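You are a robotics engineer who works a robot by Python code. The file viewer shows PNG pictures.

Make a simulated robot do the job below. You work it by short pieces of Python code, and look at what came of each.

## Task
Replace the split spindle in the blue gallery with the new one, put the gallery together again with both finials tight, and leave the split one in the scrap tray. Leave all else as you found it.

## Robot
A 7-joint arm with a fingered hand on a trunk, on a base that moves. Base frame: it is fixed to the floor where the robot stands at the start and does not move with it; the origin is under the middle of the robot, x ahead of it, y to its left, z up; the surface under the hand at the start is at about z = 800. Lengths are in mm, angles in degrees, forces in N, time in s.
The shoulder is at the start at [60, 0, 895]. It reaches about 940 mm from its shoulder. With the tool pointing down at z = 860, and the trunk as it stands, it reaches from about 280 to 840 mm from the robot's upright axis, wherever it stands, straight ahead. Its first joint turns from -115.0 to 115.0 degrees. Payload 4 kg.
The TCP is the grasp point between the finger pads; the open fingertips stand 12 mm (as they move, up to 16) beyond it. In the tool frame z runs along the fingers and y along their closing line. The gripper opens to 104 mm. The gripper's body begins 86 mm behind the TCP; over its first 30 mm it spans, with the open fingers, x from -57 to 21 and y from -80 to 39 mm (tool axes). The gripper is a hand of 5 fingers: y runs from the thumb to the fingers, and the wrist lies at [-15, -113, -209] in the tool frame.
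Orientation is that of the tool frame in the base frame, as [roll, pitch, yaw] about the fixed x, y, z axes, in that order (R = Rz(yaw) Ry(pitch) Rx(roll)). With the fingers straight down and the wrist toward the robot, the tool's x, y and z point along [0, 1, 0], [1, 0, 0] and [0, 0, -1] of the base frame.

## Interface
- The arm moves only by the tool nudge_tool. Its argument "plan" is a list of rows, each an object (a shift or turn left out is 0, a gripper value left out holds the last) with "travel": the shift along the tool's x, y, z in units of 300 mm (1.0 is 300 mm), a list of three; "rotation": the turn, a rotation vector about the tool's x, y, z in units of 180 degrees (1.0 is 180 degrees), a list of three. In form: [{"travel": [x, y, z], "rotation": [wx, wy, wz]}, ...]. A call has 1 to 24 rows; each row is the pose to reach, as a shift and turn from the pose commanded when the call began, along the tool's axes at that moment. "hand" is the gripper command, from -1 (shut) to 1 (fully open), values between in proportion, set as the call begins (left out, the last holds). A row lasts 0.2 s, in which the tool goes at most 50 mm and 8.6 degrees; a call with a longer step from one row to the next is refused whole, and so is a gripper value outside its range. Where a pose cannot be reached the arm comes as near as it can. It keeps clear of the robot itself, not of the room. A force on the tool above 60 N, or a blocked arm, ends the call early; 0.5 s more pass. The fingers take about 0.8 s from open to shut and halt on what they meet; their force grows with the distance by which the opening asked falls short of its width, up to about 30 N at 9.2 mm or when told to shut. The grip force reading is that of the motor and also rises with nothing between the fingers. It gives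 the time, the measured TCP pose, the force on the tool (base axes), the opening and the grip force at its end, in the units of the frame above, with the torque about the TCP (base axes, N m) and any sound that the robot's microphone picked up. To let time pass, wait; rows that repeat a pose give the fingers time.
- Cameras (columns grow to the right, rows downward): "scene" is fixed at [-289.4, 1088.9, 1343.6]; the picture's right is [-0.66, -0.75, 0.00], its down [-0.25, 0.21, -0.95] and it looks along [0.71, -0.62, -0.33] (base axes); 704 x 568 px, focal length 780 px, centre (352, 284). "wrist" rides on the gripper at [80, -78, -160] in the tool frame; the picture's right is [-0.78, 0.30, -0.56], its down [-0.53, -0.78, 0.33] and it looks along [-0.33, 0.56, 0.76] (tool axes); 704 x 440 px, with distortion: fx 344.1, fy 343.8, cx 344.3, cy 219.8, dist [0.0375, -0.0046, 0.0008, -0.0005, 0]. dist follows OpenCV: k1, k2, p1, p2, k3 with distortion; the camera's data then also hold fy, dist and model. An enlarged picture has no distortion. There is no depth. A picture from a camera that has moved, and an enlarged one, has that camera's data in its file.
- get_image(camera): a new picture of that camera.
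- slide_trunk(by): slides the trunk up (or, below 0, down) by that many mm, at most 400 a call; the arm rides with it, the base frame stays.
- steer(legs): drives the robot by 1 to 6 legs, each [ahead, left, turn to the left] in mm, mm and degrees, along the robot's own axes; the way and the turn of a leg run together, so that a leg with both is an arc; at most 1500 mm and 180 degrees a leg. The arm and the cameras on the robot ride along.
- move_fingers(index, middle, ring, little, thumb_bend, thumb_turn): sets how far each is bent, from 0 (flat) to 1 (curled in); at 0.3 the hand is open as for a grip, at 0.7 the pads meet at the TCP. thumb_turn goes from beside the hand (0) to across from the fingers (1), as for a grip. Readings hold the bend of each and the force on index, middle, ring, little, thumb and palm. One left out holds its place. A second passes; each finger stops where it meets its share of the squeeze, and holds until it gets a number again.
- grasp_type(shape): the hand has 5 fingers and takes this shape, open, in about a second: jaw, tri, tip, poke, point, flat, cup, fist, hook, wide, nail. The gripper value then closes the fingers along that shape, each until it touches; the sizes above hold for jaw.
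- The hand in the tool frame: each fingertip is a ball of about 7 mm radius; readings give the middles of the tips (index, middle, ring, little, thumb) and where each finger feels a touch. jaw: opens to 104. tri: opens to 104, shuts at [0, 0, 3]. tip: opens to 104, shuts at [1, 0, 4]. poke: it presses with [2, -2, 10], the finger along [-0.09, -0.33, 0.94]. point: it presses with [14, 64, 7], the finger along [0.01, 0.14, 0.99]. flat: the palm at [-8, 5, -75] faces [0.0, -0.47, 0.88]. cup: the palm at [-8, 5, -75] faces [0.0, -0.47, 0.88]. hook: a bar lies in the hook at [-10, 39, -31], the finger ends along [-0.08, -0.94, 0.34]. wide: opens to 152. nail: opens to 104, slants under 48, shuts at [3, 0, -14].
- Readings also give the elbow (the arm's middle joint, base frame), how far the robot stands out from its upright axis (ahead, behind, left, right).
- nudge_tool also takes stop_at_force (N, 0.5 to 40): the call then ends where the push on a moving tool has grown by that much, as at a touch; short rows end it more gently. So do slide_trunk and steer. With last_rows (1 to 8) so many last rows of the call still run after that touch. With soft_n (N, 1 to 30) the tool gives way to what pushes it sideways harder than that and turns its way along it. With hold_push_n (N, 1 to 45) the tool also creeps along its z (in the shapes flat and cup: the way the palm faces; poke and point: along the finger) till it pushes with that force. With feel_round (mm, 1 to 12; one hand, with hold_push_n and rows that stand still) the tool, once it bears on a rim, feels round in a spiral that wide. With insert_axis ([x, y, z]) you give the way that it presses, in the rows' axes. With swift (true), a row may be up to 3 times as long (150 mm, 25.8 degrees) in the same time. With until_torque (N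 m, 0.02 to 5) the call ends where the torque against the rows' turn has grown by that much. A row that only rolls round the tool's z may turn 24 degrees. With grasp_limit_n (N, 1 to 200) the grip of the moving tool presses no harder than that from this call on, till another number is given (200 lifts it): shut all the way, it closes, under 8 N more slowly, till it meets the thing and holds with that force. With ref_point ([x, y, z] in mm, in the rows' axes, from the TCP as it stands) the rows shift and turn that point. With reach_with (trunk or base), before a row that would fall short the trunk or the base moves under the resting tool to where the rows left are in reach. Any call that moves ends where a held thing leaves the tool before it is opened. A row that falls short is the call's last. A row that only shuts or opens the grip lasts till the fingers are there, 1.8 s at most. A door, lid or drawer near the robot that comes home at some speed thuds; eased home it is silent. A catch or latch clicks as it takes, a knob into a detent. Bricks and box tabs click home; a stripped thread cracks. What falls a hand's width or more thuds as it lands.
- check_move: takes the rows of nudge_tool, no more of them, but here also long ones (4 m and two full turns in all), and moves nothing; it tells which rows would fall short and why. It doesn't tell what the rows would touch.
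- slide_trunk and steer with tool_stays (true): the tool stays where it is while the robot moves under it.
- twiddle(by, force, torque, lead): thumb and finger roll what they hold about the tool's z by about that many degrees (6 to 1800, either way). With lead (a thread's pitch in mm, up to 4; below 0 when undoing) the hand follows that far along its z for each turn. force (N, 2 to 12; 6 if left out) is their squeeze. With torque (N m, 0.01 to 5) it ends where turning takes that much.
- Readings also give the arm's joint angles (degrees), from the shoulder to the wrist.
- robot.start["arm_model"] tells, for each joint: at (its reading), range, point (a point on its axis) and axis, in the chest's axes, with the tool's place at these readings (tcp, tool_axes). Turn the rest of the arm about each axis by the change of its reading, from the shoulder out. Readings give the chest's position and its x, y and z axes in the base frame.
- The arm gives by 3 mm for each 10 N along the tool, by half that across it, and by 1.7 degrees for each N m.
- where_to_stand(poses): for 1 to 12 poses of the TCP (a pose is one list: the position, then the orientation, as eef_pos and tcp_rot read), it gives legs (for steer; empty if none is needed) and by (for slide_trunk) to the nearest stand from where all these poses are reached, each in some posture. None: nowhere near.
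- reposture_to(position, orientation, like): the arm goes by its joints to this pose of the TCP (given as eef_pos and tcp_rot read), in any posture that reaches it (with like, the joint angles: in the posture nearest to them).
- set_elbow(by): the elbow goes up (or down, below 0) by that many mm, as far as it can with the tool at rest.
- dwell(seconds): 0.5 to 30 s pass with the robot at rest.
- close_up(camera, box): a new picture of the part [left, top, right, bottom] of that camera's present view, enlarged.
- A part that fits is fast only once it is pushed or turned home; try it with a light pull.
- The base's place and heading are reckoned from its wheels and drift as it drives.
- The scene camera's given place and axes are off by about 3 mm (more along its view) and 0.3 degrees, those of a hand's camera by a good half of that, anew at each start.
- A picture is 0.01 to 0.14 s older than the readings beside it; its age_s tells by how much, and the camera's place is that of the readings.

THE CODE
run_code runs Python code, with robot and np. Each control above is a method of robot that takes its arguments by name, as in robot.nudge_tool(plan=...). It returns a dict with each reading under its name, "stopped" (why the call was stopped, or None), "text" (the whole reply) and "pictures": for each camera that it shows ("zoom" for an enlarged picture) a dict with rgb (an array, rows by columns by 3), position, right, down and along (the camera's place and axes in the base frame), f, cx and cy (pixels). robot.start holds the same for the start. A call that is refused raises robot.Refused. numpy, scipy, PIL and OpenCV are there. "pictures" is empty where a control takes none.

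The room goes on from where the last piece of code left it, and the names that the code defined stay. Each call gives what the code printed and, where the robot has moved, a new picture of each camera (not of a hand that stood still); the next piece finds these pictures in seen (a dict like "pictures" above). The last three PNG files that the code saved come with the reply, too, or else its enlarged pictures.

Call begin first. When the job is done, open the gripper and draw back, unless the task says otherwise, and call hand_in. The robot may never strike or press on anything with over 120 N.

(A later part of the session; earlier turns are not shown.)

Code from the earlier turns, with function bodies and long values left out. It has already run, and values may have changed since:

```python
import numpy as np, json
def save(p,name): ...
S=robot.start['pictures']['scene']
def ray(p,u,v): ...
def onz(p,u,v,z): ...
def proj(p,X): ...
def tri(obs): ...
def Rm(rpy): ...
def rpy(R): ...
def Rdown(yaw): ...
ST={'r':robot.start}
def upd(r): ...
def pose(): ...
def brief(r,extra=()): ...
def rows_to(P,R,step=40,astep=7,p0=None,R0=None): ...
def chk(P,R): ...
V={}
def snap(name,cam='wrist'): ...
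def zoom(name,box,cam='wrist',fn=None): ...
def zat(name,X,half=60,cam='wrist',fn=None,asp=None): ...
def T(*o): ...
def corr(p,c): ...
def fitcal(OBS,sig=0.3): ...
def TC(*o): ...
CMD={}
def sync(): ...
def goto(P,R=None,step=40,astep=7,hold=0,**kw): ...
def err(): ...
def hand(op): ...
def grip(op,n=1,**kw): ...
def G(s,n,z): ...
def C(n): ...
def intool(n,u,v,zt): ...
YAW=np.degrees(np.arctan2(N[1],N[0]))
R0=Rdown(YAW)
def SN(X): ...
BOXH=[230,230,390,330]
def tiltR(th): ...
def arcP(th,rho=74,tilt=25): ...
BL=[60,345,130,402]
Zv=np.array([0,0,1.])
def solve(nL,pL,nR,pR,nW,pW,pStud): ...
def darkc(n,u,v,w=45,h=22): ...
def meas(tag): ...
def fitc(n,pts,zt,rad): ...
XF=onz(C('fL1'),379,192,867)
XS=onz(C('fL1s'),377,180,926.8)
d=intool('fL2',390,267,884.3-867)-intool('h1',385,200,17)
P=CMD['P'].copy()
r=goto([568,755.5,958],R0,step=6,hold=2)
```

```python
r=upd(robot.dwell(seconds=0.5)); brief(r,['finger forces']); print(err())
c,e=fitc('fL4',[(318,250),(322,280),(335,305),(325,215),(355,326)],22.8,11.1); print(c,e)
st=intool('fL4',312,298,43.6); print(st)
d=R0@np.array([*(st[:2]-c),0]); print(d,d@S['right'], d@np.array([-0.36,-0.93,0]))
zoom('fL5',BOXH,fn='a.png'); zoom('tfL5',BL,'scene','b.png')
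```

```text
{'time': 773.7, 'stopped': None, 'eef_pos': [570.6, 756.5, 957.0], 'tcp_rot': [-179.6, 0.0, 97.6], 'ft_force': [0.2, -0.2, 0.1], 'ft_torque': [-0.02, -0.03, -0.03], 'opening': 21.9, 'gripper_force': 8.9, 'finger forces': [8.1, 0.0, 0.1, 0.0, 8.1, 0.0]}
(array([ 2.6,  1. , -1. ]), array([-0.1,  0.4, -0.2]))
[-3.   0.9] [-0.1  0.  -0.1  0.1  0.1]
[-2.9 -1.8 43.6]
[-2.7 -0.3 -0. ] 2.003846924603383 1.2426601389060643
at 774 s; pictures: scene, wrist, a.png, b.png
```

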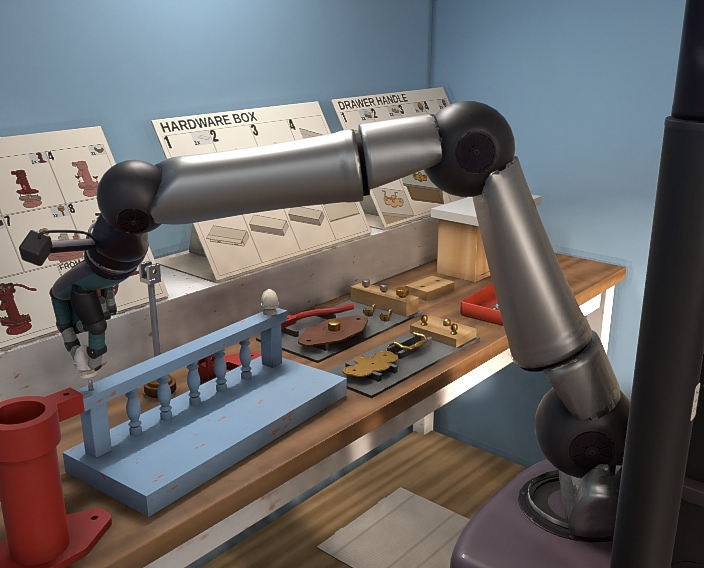

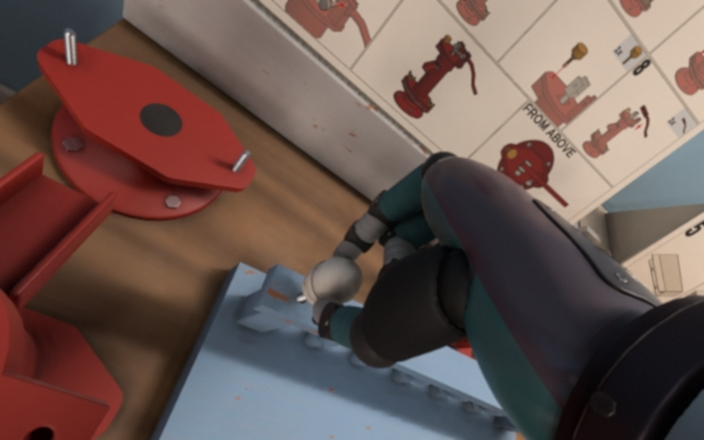

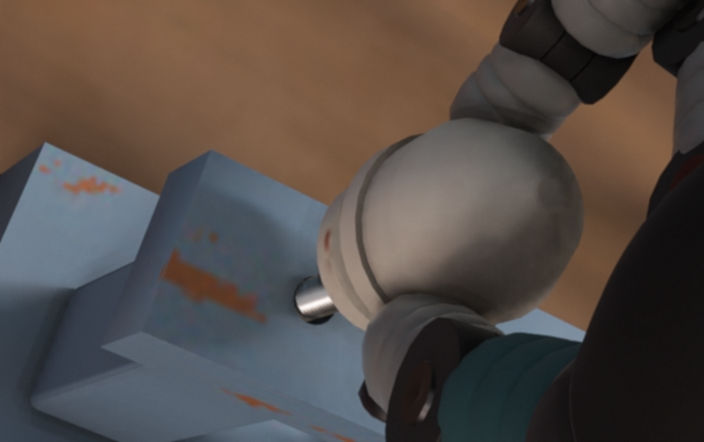

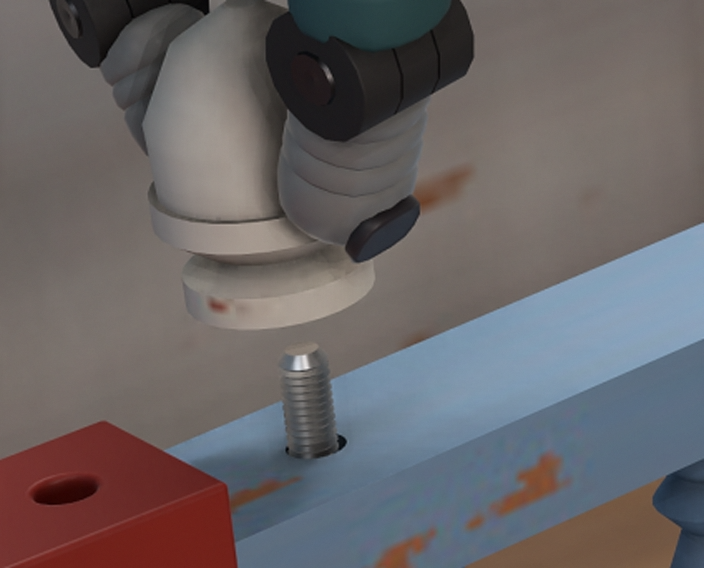

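```python
P=CMD['P']+np.array([-2.5,-0.6,-3.5])
r=goto(P,R0,step=2,hold=2); print(err())
zoom('tfL6',BL,'scene','a.png')
r=goto([P[0],P[1],937.5],R0,step=0.8,stop_at_force=2); brief(r,['finger forces','touch'])
r=upd(robot.dwell(seconds=0.6)); brief(r,['mean force'])
zoom('fL7',BOXH,fn='b.png'); zoom('tfL7',BL,'scene','c.png')
```

```text
(array([ 3.1, -0.2, -0.3]), array([-0. ,  0.3, -0.3]))
STOP stopped in row 22: the force on the tool changed by as much as was asked; the commanded pose now lies on the row's line, as far along as the tool got
{'time': 779.6, 'stopped': "stopped in row 22: the force on the tool changed by as much as was asked; the commanded pose now lies on the row's line, as far along as the tool got", 'eef_pos': [568.0, 755.5, 940.1], 'tcp_rot': [-179.6, 0.0, 97.5], 'ft_force': [-0.3, -1.9, 1.1], 'ft_torque': [0.02, 0.02, 0.02], 'opening': 22.1, 'gripper_force': 9.2, 'finger forces': [7.7, 0.0, 0.1, 0.0, 8.1, 0.1], 'touch': [[-0.1, 13.3, 2.6], None, None, None, [0.4, -11.6, 1.6]]}
{'time': 780.2, 'stopped': None, 'eef_pos': [568.0, 755.5, 940.2], 'tcp_rot': [-179.7, 0.0, 97.5], 'ft_force': [0.2, -1.3, 0.5], 'ft_torque': [-0.02, 0.01, -0.02], 'opening': 22.1, 'gripper_force': 9.1, 'mean force': [-0.33, -1.32, 0.67]}
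at 780 s; pictures: scene, wrist, a.png, b.png, c.png
```

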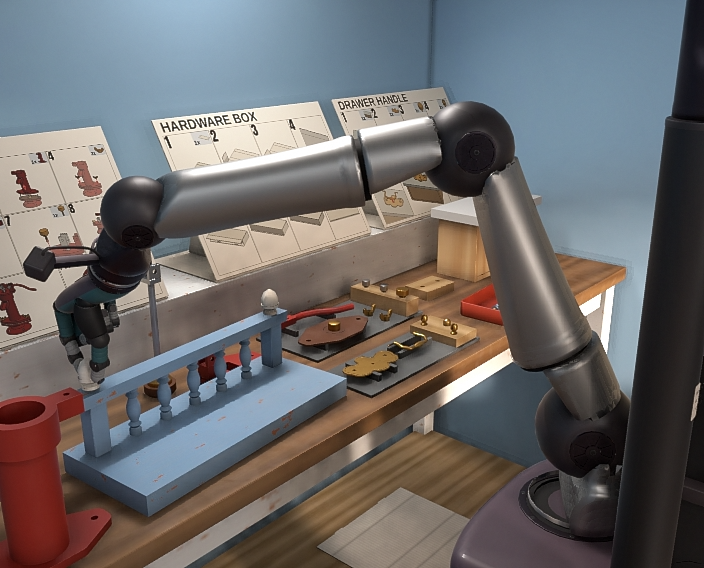

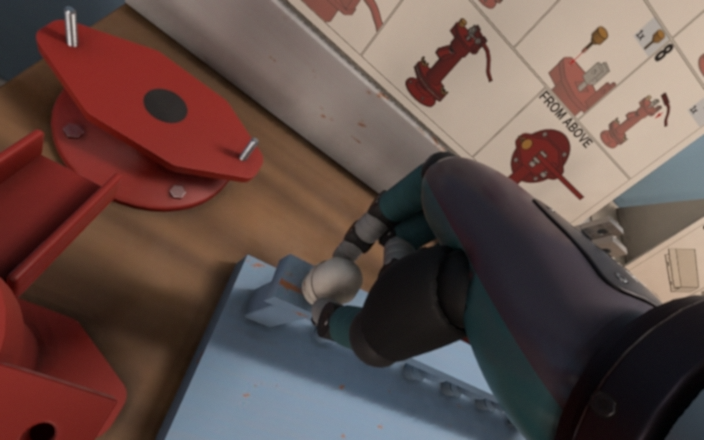

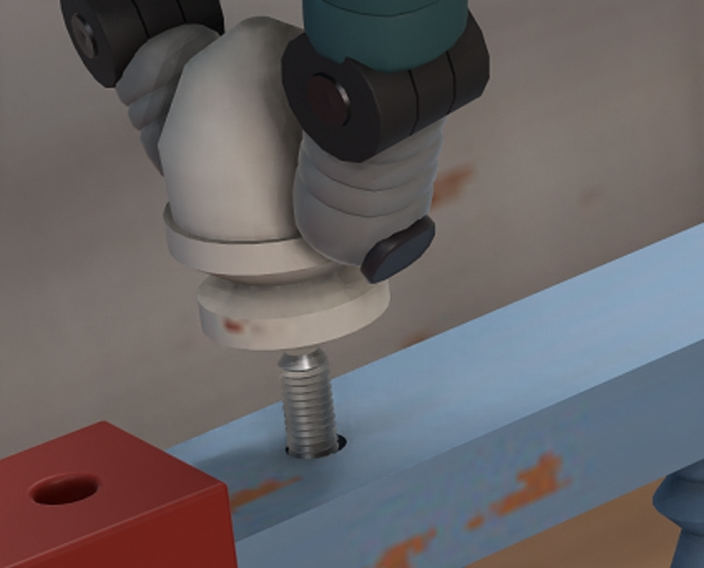

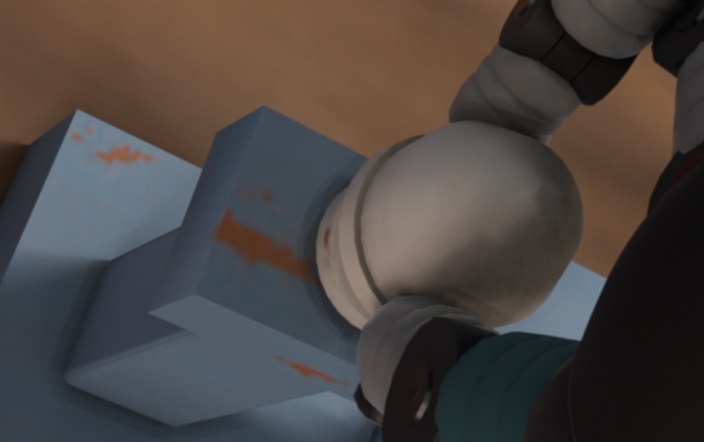

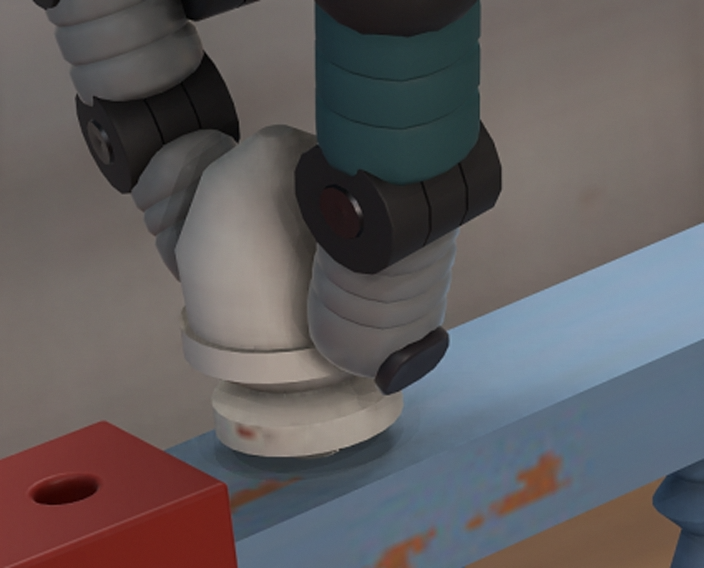

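```python
r=goto(CMD['P']+np.array([0,-0.7,0]),R0,hold=2); brief(r,['mean force'])
PL_=CMD['P'].copy()
rows=[{'travel':[0,0,0],'rotation':[0,0,(i+1)*5/180]} for i in range(8)]
r=upd(robot.nudge_tool(plan=rows,hold_push_n=2,until_torque=0.1,grasp_limit_n=6)); brief(r,['finger forces','joint angles']); sync()
r=grip(34,3)
r=goto([PL_[0],PL_[1],940.8],Rdown(30),hold=2); print(err(),r['joint angles'])
zoom('fL8',BOXH,fn='a.png'); zoom('tfL8',BL,'scene','b.png')
```

```text
{'time': 780.9, 'stopped': None, 'eef_pos': [568.1, 755.6, 940.3], 'tcp_rot': [179.5, 0.1, 98.0], 'ft_force': [-2.0, -1.4, 0.7], 'ft_torque': [-0.06, -0.01, -0.02], 'opening': 22.0, 'gripper_force': 9.3, 'mean force': [-0.61, -1.88, 0.19]}
{'time': 783.1, 'stopped': None, 'eef_pos': [568.2, 755.6, 939.7], 'tcp_rot': [179.7, -0.2, 57.8], 'ft_force': [-0.6, -0.6, 3.4], 'ft_torque': [0.02, -0.01, 0.02], 'opening': 22.8, 'gripper_force': 6.2, 'finger forces': [5.6, 0.0, 0.1, 0.0, 5.8, 0.0], 'joint angles': [-41.9, 36.2, 3.4, 58.4, -39.4, 84.3, 90.5]}
(array([-0.9, -0.4, -0.3]), array([-0. , -0.1,  0.2])) [-19.1, 23.2, 20.8, 79.1, -24.9, 44.8, 27.8]
at 788 s; pictures: scene, wrist, a.png, b.png
```

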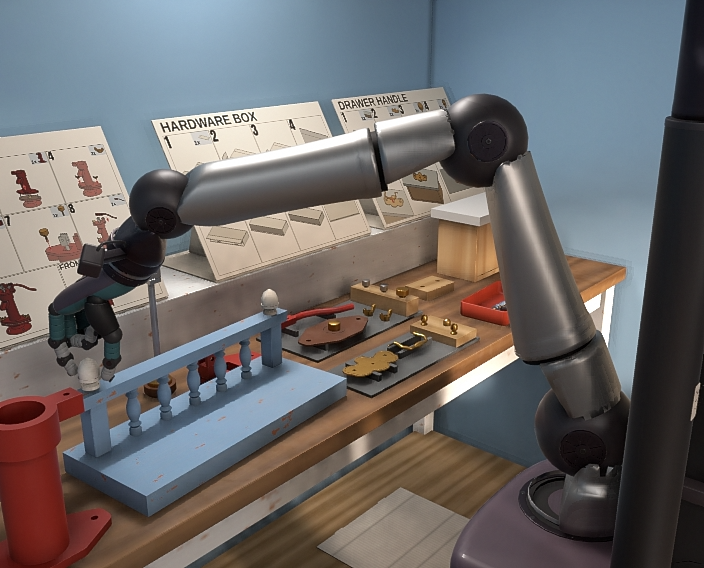

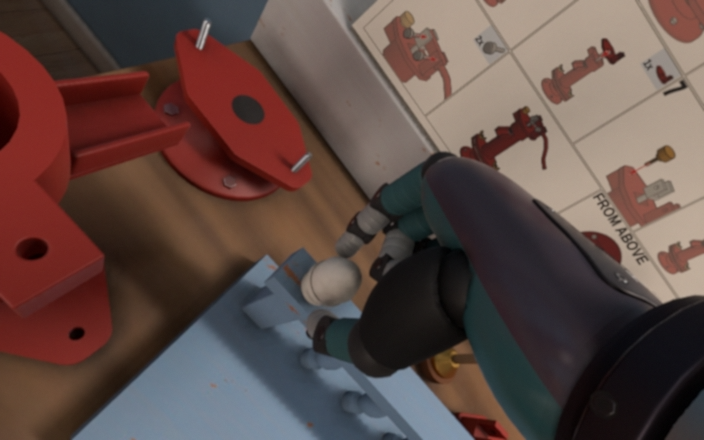

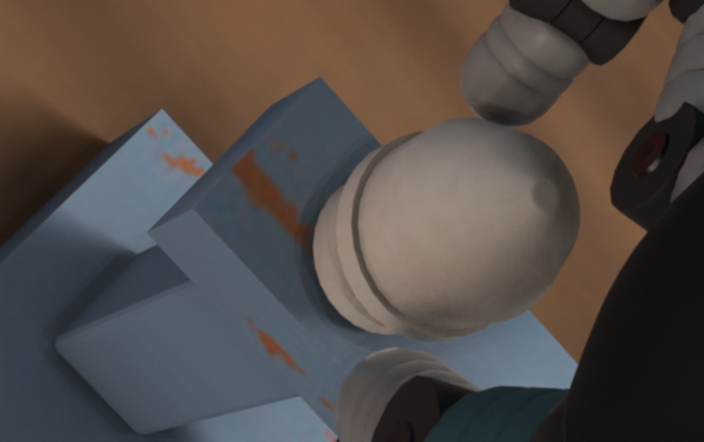

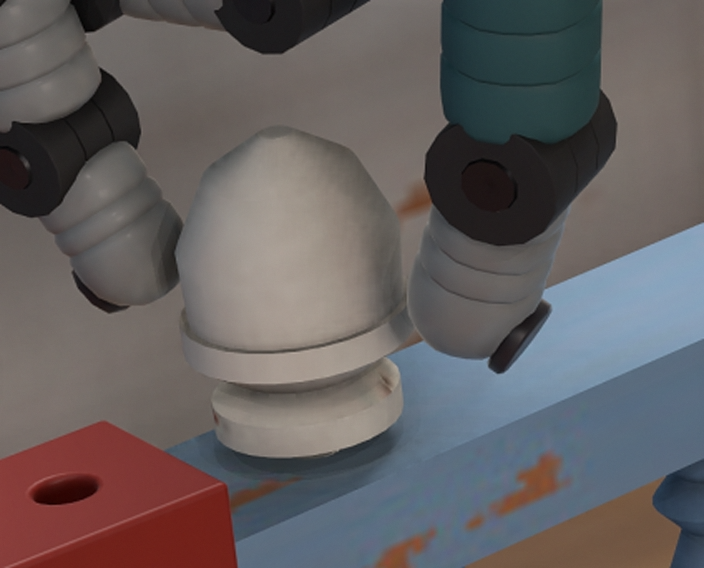

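```python
t=intool('fL8',543,193,-16.3); print(t, intool('fR8',546,185,-16.3))
c,e=fitc('fL8',[(314,250),(319,282),(335,310),(321,213),(365,331)],22.9,11.1); print(c,e)
off=(t[:2]+c)/2-np.array([-0.3,0.8]); print(off)
r=goto(CMD['P']+CMD['R']@np.array([off[0]*0.8,off[1]*0.8,0]),hold=2)
r=upd(robot.twiddle(by=600,force=5,lead=1.0)); print(r['text']); sync()
zoom('fL9',BOXH,fn='a.png'); zoom('tfL9',BL,'scene','b.png')
```

```text
[ -0.9   2.6 -16.3] [  0.    3.1 -16.3]
[-1.5  2.6] [-0.1  0.   0.1  0.1 -0. ]
[-0.9  1.8]
time: 819.8
eef_pos: [568.3, 754.2, 939.3]
tcp_rot: [179.9, 0.1, 120.1]
ft_force: [0.0, -0.3, 0.3]
mean force: [0.11, -0.1, -0.09]
ft_torque: [-0.01, 0.02, -0.01]
opening: 29.8
gripper_force: 0.0
shape: tip
bend: [0.59, 0.93, 0.95, 0.96, 0.6, 1.0]
finger forces: [0.0, 0.0, 0.0, 0.0, 0.0, 0.0]
fingertips: [[7.0, 21.5, 4.3], [-7.5, -4.0, -47.3], [-25.2, -7.1, -54.7], [-35.9, -6.7, -61.6], [-5.0, -23.4, 2.6]]
joint angles: [-19.2, 23.5, 20.7, 79.1, -25.0, 44.6, 27.9]
elbow: [252.6, 421.7, 1214.5]
trunk travel left (down, up): [-475.0, 515.0]
robot x, y, heading: [76.3, 343.1, 9.8]
stands out: [606.0, 276.0, 357.0, 276.0]
chest position: [74.7, 343.3, 893.5]
chest axes: [[0.9853, 0.1708, -0.0013], [-0.1708, 0.9853, -0.0014], [0.0011, 0.0016, 1.0]]
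fingers rolled: 597.0
strokes: 14
at 820 s; pictures: scene, wrist, a.png, b.png
```

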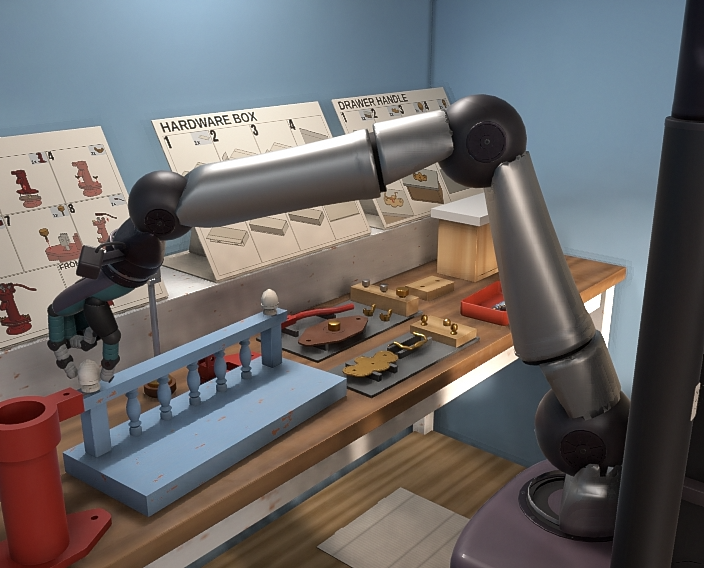

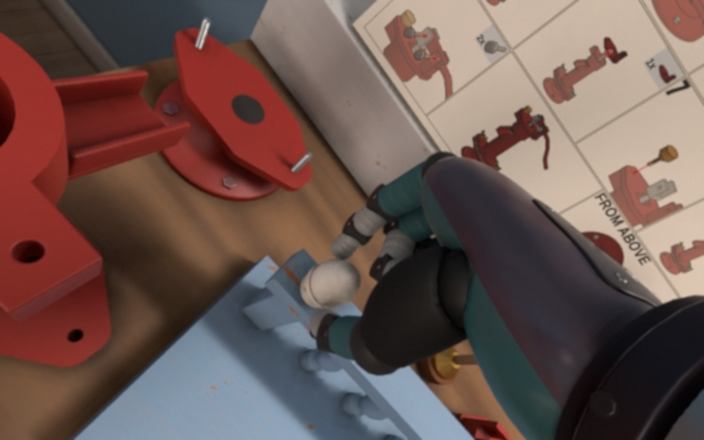

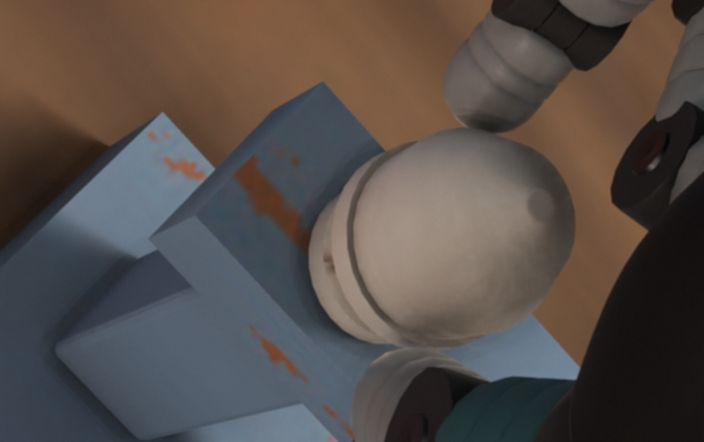

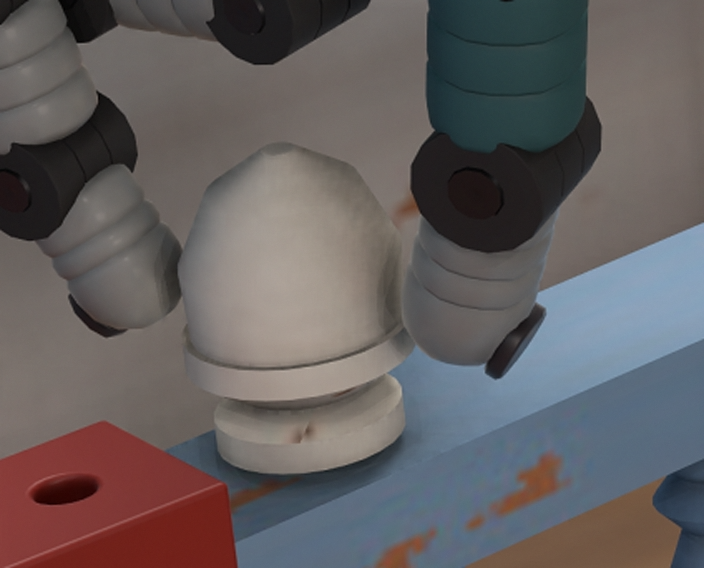

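```python
r=upd(robot.twiddle(by=400,force=5,lead=1.0)); print(r['text']); sync()
zoom('fL10',BOXH,fn='a.png'); zoom('tfL10',BL,'scene','b.png')
```

```text
time: 842.5
eef_pos: [568.3, 755.1, 938.4]
tcp_rot: [179.9, 0.1, 120.1]
ft_force: [-0.4, 0.1, -0.1]
mean force: [-0.64, -0.78, 0.27]
ft_torque: [0.0, -0.05, -0.01]
opening: 25.8
gripper_force: 0.1
shape: tip
bend: [0.59, 0.95, 0.96, 0.97, 0.63, 1.0]
finger forces: [0.1, 0.0, 0.0, 0.0, 0.1, 0.0]
fingertips: [[6.9, 21.5, 3.3], [-8.8, -3.1, -50.7], [-25.5, -6.2, -57.5], [-36.9, -7.0, -63.5], [-7.5, -21.2, 2.7]]
joint angles: [-19.3, 23.6, 20.7, 79.1, -25.1, 44.5, 28.1]
elbow: [255.5, 423.6, 1216.4]
trunk travel left (down, up): [-475.0, 515.0]
robot x, y, heading: [76.3, 343.1, 9.8]
stands out: [606.0, 276.0, 357.0, 276.0]
chest position: [74.7, 343.3, 893.5]
chest axes: [[0.9853, 0.1709, -0.0013], [-0.1709, 0.9853, -0.0014], [0.0011, 0.0016, 1.0]]
fingers rolled: 398.0
strokes: 10
at 843 s; pictures: scene, wrist, a.png, b.png
```

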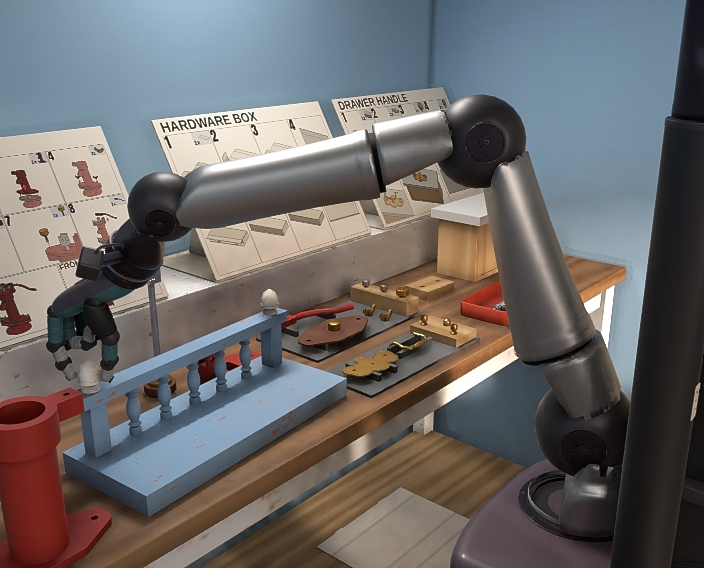

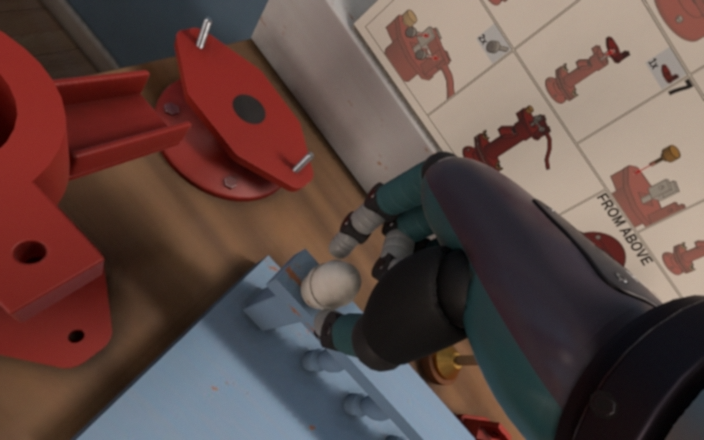

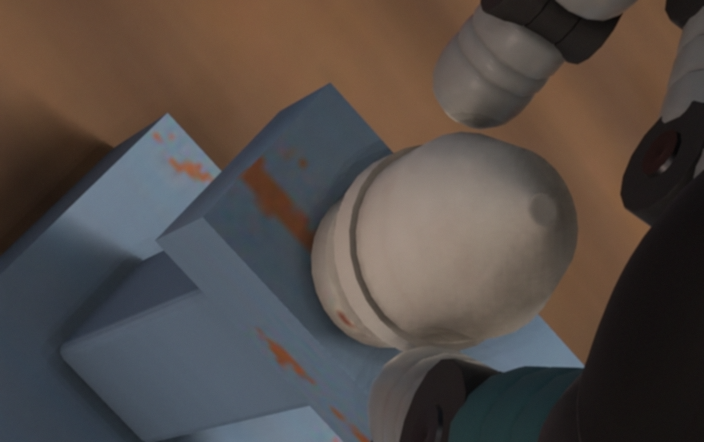

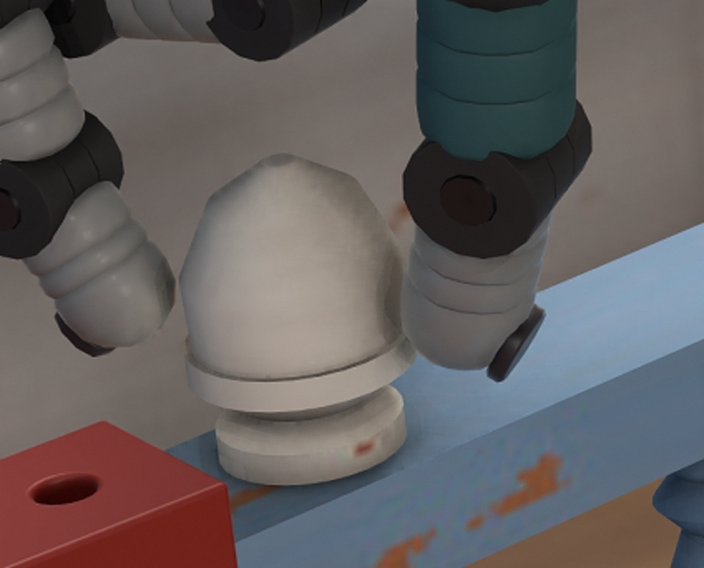

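```python
def conv(n1,u,v,n2):
    o,d=ray(V[n1],u,v); return proj(V[n2],o+d*900)
print('orig base-bottom in BL px',conv('tl',333,488,'tfL10')+[-1,-7],'orig top',conv('tl',321,276,'tfL10')+[-1,-7])
r=grip(34,3)
PLc=np.array([568.3,754.9])
r=goto([*PLc,937.3],Rdown(55),hold=2); print(err())
zoom('fL11',BOXH,fn='a.png')
r=grip(0,3,grasp_limit_n=7); brief(r,['fingertips','finger forces','touch','mean force'])
zoom('tfL11',BL,'scene','b.png')
```

```text
orig base-bottom in BL px [311.2 485.9] orig top [292.5 154.9]
(array([0.6, 0. , 0.7]), array([ 0.2, -0.2,  0.2]))
{'time': 846.3, 'stopped': None, 'eef_pos': [569.9, 753.7, 937.4], 'tcp_rot': [179.7, 0.0, 145.0], 'ft_force': [0.7, 0.2, 0.4], 'ft_torque': [0.0, 0.03, -0.01], 'opening': 19.9, 'gripper_force': 7.0, 'fingertips': [[0.9, 16.8, 3.9], [-8.9, -3.3, -54.2], [-25.2, -7.1, -61.8], [-36.3, -8.4, -67.6], [-0.1, -17.3, 2.9]], 'finger forces': [7.4, 0.0, 0.0, 0.0, 7.2, 0.0], 'touch': [[0.7, 12.4, 4.1], None, None, None, [1.1, -12.9, 3.0]], 'mean force': [0.09, -0.24, 0.27]}
at 846 s; pictures: scene, wrist, a.png, b.png
```

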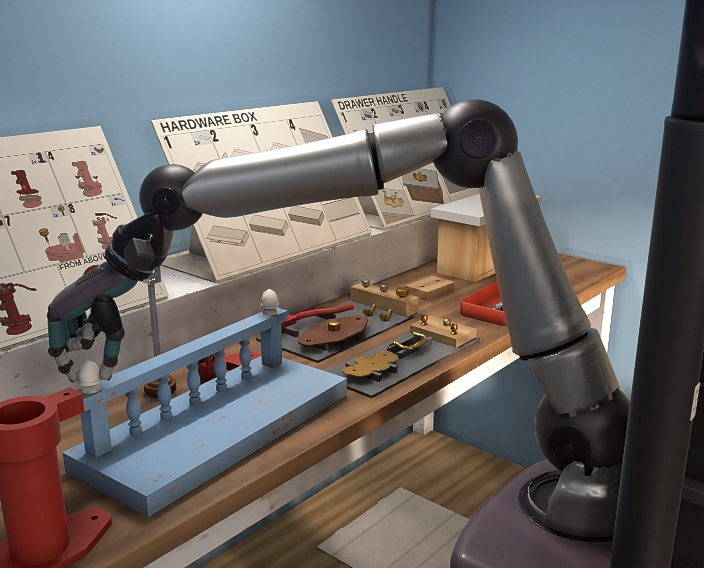

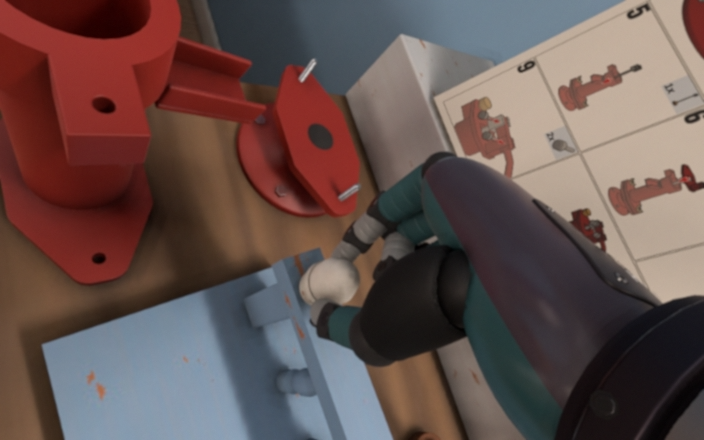

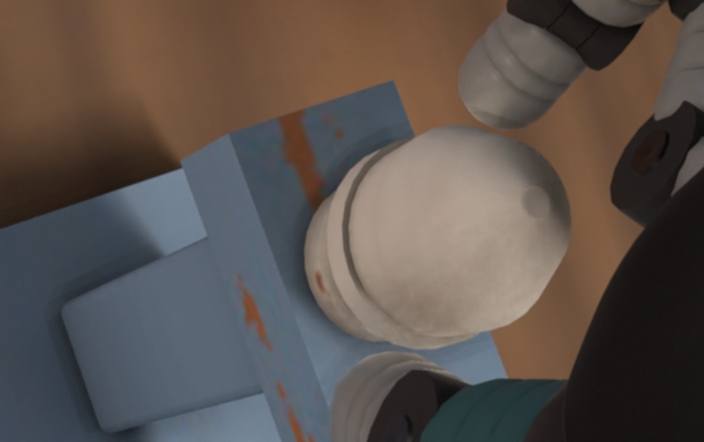

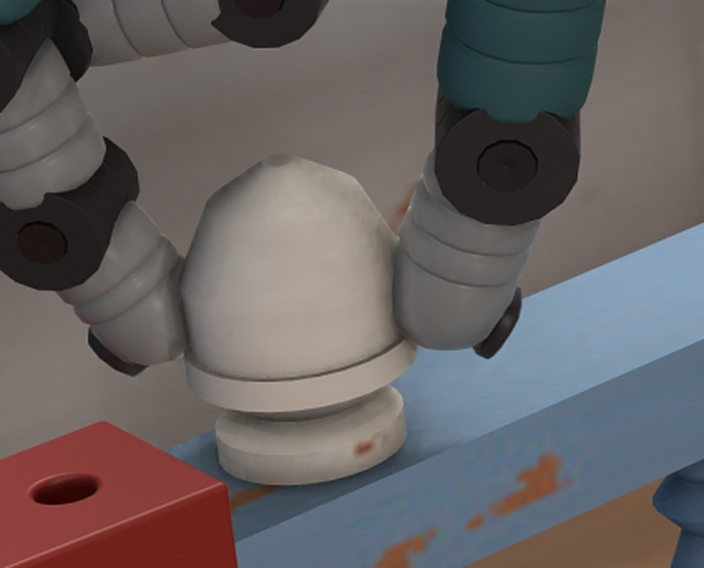

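```python
def ft(n=5):
    F=[];Tq=[]
    for i in range(n):
        r=upd(robot.dwell(seconds=0.5)); F.append(r.get('mean force') or r['ft_force']); Tq.append(r['ft_torque'])
    return np.mean(F,0),np.mean(Tq,0)
def sounds(r): return [l for l in r['text'].split('\n') if any(w in l.lower() for w in('sound','crack','click','thud'))]
def tighten(y0,dy,nmax,tmax,fmax=2.5,n=3):
    y=y0
    for k in range(nmax):
        y-=dy
        r=goto(CMD['P'],Rdown(y),astep=2.5,hold=1); s=sounds(r)
        F,Tq=ft(n); r=ST['r']
        print(round(y,1),'Tz',round(Tq[2],3),'F',np.round(F,1),r['finger forces'][:2],r['finger forces'][4],[None if t is None else t[0] for t in r['touch'][:2]],r['touch'][4] and r['touch'][4][0],s)
        if Tq[2]>tmax or np.hypot(F[0],F[1])>fmax or s: break
    return y
print(ft(5))
yl=tighten(55,5,14,0.08)
zoom('fL12',BOXH,fn='a.png'); zoom('tfL12',BL,'scene','b.png')
```

```text
(array([ 0.7, -0.5, -0.1]), array([-0., -0., -0.]))
50 Tz 0.03 F [-0.3 -1.4 -0.1] [6.6, 0.1] 7.9 [1.8, None] 1.5 []
45 Tz 0.033 F [ 0.6 -1.8  0.2] [6.7, 0.0] 8.0 [1.3, None] 1.8 []
40 Tz 0.02 F [-0.8 -2.1  0. ] [6.4, 0.1] 8.6 [1.2, None] 0.7 []
35 Tz 0.007 F [-1.4 -2.3 -0.1] [6.1, 0.0] 8.8 [1.1, None] 0.1 []
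at 859 s; pictures: scene, wrist, a.png, b.png
```

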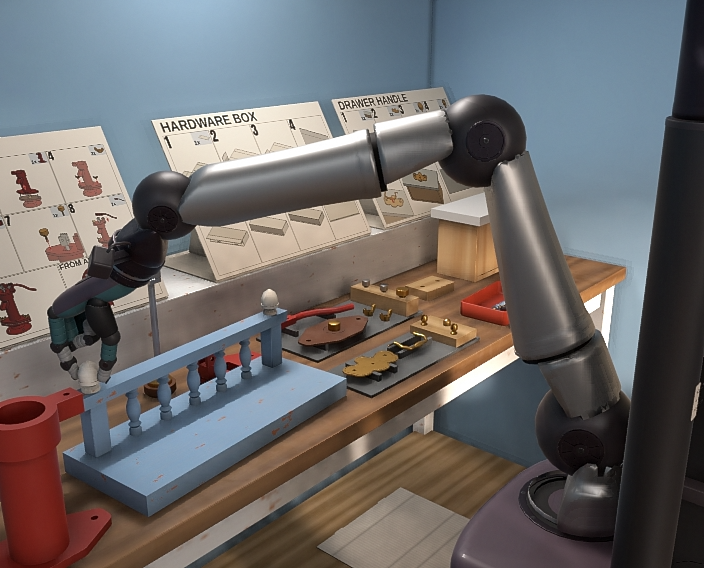

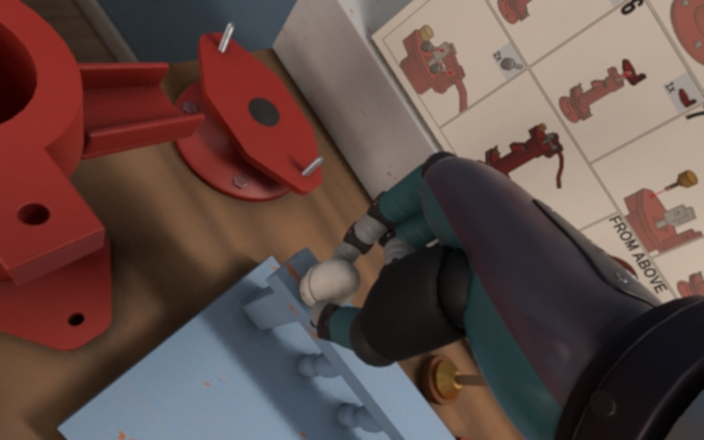

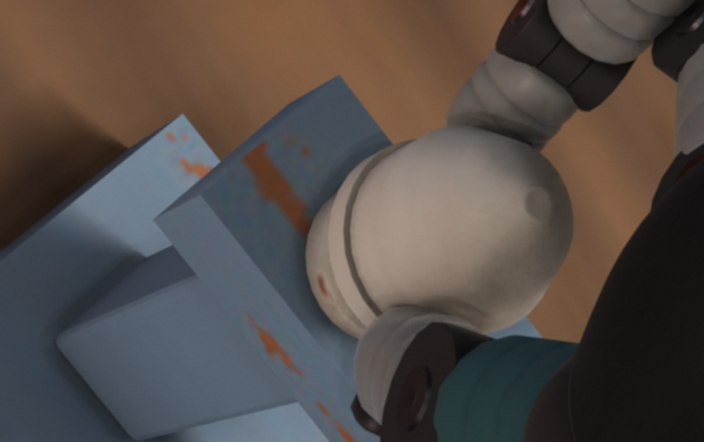

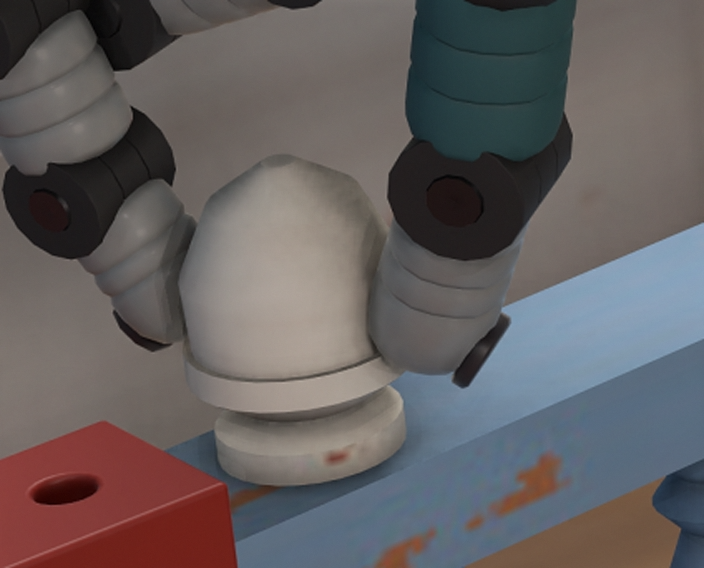

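```python
def tighten(y0,dy,nmax,tmax,fmax=4,n=3):
    y=y0; F,Tq=ft(1)
    for k in range(nmax):
        y-=dy
        sh=np.clip(0.35*np.array([F[0],F[1],0]),-1,1)
        r=goto(CMD['P']+sh,Rdown(y),astep=2.5,hold=1); s=sounds(r)
        F,Tq=ft(n); r=ST['r']
        print(round(y,1),'Tz',round(Tq[2],3),'F',np.round(F,1),r['finger forces'][:2],r['finger forces'][4],[None if t is None else t[0] for t in r['touch'][:2]],r['touch'][4] and r['touch'][4][0],s)
        if Tq[2]>tmax or np.hypot(F[0],F[1])>fmax or s: break
    return y
yl=tighten(yl,5,12,0.07)
zoom('fL13',BOXH,fn='a.png'); zoom('tfL13',BL,'scene','b.png')
```

```text
30 Tz 0.03 F [-0.6  2.  -0. ] [6.2, 0.0] 6.8 [0.7, None] 0.3 []
25 Tz 0.01 F [-1.3 -0.8  0.1] [6.2, 0.0] 8.1 [0.9, None] 0.2 []
20 Tz 0.027 F [ 1.9 -1.3  0.2] [7.9, 0.0] 6.5 [0.7, None] 0.2 []
15 Tz 0.02 F [-0.2 -0.6 -0.1] [7.3, 0.0] 8.0 [1.1, None] 0.5 []
10 Tz -0.003 F [-1.3  0.  -0. ] [6.4, 0.1] 7.7 [2.0, None] 1.1 []
5 Tz 0.03 F [-0.2 -0.   0.1] [7.0, 0.0] 7.7 [2.5, None] 0.7 []
0 Tz 0.043 F [-0.9 -1.   0.2] [6.4, 0.0] 7.6 [0.9, None] 0.9 []
-5 Tz 0.02 F [0.8 1.2 0.1] [7.2, 0.1] 6.8 [1.1, None] 1.9 []
-10 Tz 0.037 F [-0.1 -0.8 -0.1] [7.0, 0.0] 7.7 [0.4, None] 0.1 []
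-15 Tz 0.027 F [-0.8 -1.7 -0.2] [6.8, 0.0] 7.5 [1.0, None] 1.5 []
-20 Tz 0.047 F [-2.5  0.5 -0.1] [6.0, 0.0] 8.6 [0.8, None] 0.6 []
-25 Tz 0.04 F [0.5 1.3 0.2] [6.9, 0.1] 6.9 [1.5, None] 2.1 []
at 891 s; pictures: scene, wrist, a.png, b.png
```

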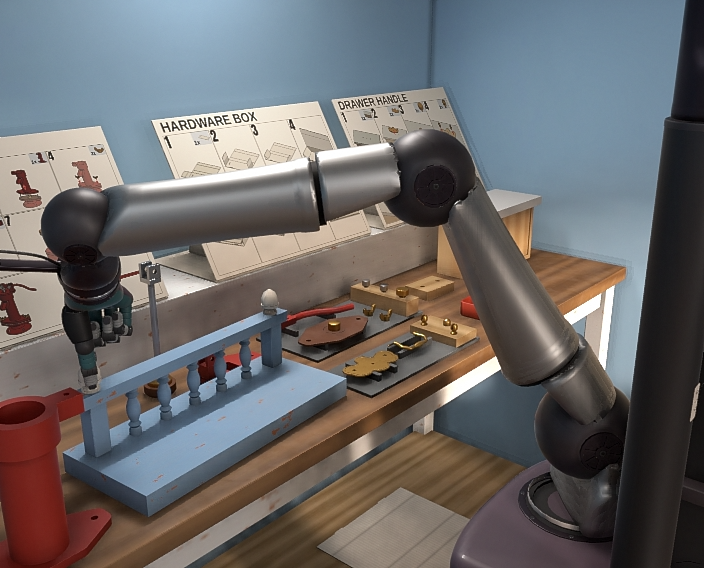

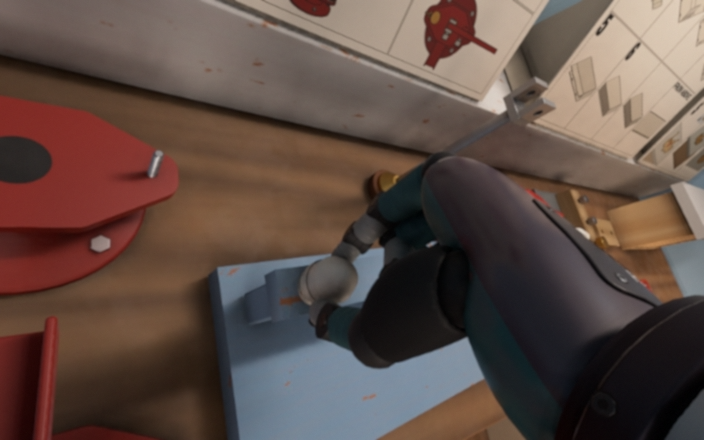

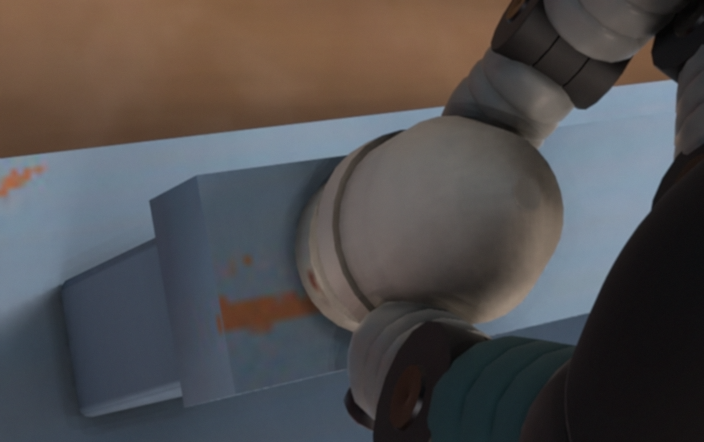

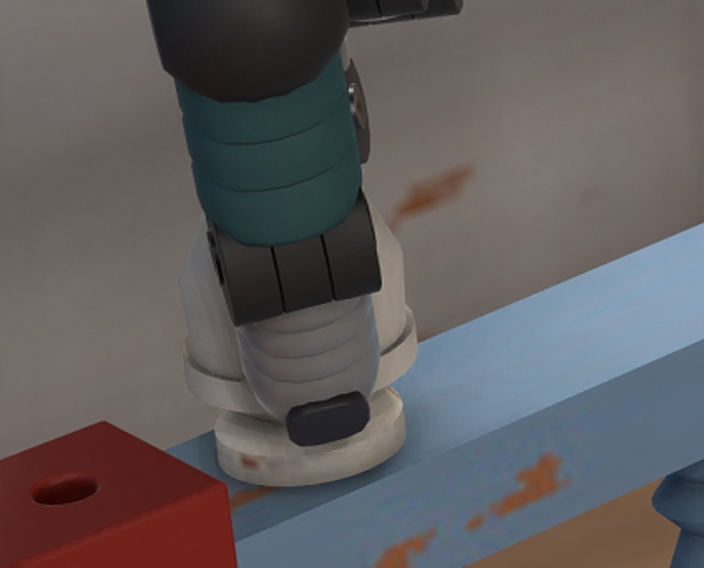

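```python
r=grip(34,3)
r=goto([*PLc,937.0],Rdown(55),hold=2); print(err())
r=grip(0,3,grasp_limit_n=9); brief(r,['fingertips','finger forces','touch','mean force'])
zoom('fL14',BOXH,fn='c.png')
yl=tighten(55,4,15,0.11)
zoom('fL15',BOXH,fn='a.png'); zoom('tfL15',BL,'scene','b.png')
```

```text
(array([ 1.9, -0.8, -1.1]), array([ 0.3, -0.1, -0. ]))
{'time': 897.9, 'stopped': None, 'eef_pos': [570.1, 754.1, 935.8], 'tcp_rot': [179.6, -0.1, 144.9], 'ft_force': [1.7, 0.7, 0.0], 'ft_torque': [-0.03, -0.03, 0.0], 'opening': 18.5, 'gripper_force': 9.2, 'fingertips': [[0.0, 16.7, 4.0], [-8.3, -3.6, -57.0], [-25.0, -6.0, -63.7], [-37.2, -5.9, -69.0], [0.2, -18.0, 2.3]], 'finger forces': [8.8, 0.0, 0.1, 0.0, 8.1, 0.0], 'touch': [[0.1, 13.1, 3.8], None, None, None, [1.0, -12.1, 2.5]], 'mean force': [0.16, 0.24, 0.02]}
51 Tz 0.03 F [1.8 1.  0.2] [9.6, 0.0] 7.9 [0.0, None] 1.1 []
47 Tz 0.063 F [ 0.5 -0.9  0.4] [7.7, 0.1] 9.0 [0.6, None] 1.0 []
43 Tz 0.063 F [2.1 0.2 0.1] [9.3, 0.0] 8.0 [1.3, None] 0.6 []
39 Tz 0.053 F [ 0.2 -2.   0. ] [7.1, 0.0] 9.3 [1.6, None] 0.5 []
35 Tz 0.06 F [-0.4 -2.8  0.2] [6.5, 0.0] 9.5 [2.4, None] 0.1 []
31 Tz 0.073 F [-0.3 -2.2  0. ] [6.6, 0.0] 9.1 [2.3, None] 1.9 []
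27 Tz 0.087 F [ 0.3 -0.8  0. ] [7.6, 0.0] 8.6 [2.2, None] 2.1 []
23 Tz 0.113 F [-0.5 -2.4  0. ] [7.0, 0.0] 9.5 [1.9, None] 2.4 []
at 917 s; pictures: scene, wrist, c.png, a.png, b.png
```

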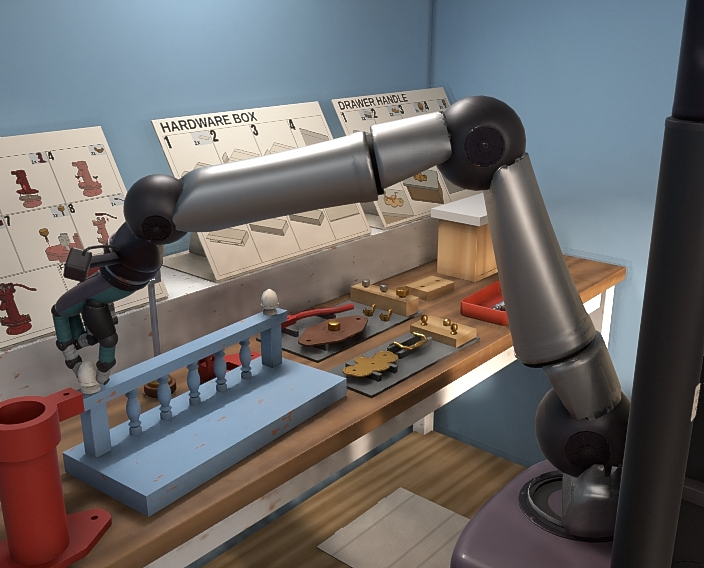

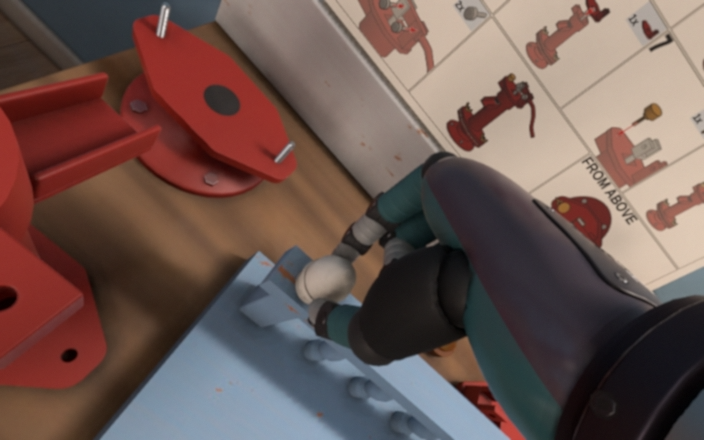

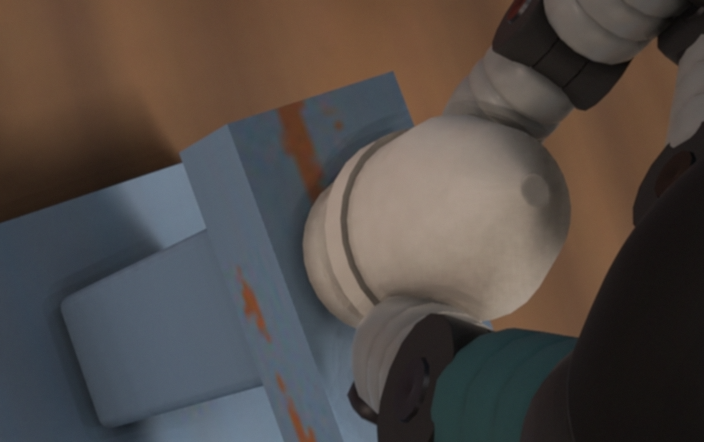

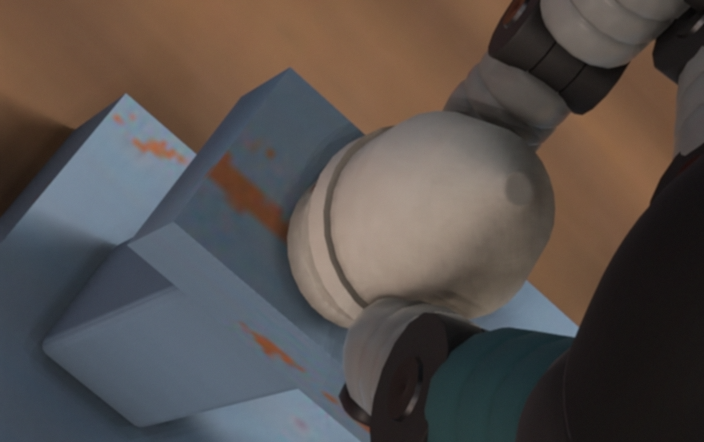

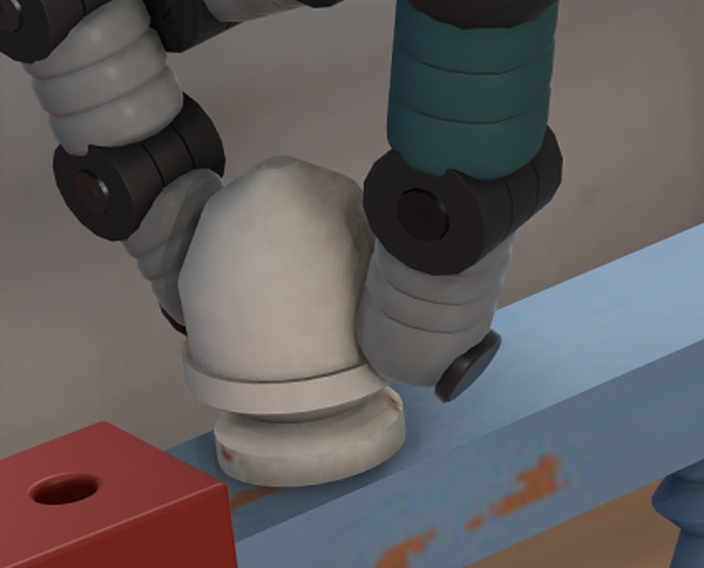

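```python
r=grip(36,3)
r=goto([*PLc,985],Rdown(45),step=8)
zoom('tfL16',BL,'scene','c.png')
r=upd(robot.grasp_type(shape='tri'))
r=grip(40,3)
r=goto([PLc[0]-0.8,PLc[1],937.5],Rdown(45),step=8,hold=2); print(err())
zoom('fL17',BOXH,fn='a.png')
r=grip(0,3,grasp_limit_n=5); brief(r,['fingertips','finger forces','touch','mean force'])
zoom('tfL17',BL,'scene','b.png')
```

```text
(array([ 0.4, -0.8, -1.8]), array([ 0.3,  0.3, -0. ]))
{'time': 927.4, 'stopped': None, 'eef_pos': [568.4, 754.5, 935.7], 'tcp_rot': [179.9, -0.4, 134.8], 'ft_force': [2.6, 2.1, 0.1], 'ft_torque': [-0.03, -0.02, -0.04], 'opening': 17.5, 'gripper_force': 4.3, 'fingertips': [[9.8, 15.3, 5.0], [-9.2, 16.2, 4.3], [-25.1, -7.3, -61.5], [-35.5, -7.2, -68.3], [-0.4, -18.2, 3.1]], 'finger forces': [4.1, 2.7, 0.0, 0.1, 3.7, 0.1], 'touch': [[7.0, 11.1, 3.4], [-5.6, 11.4, 4.8], None, None, [0.7, -11.9, 2.1]], 'mean force': [1.19, 1.28, 0.04]}
at 927 s; pictures: scene, wrist, c.png, a.png, b.png
```

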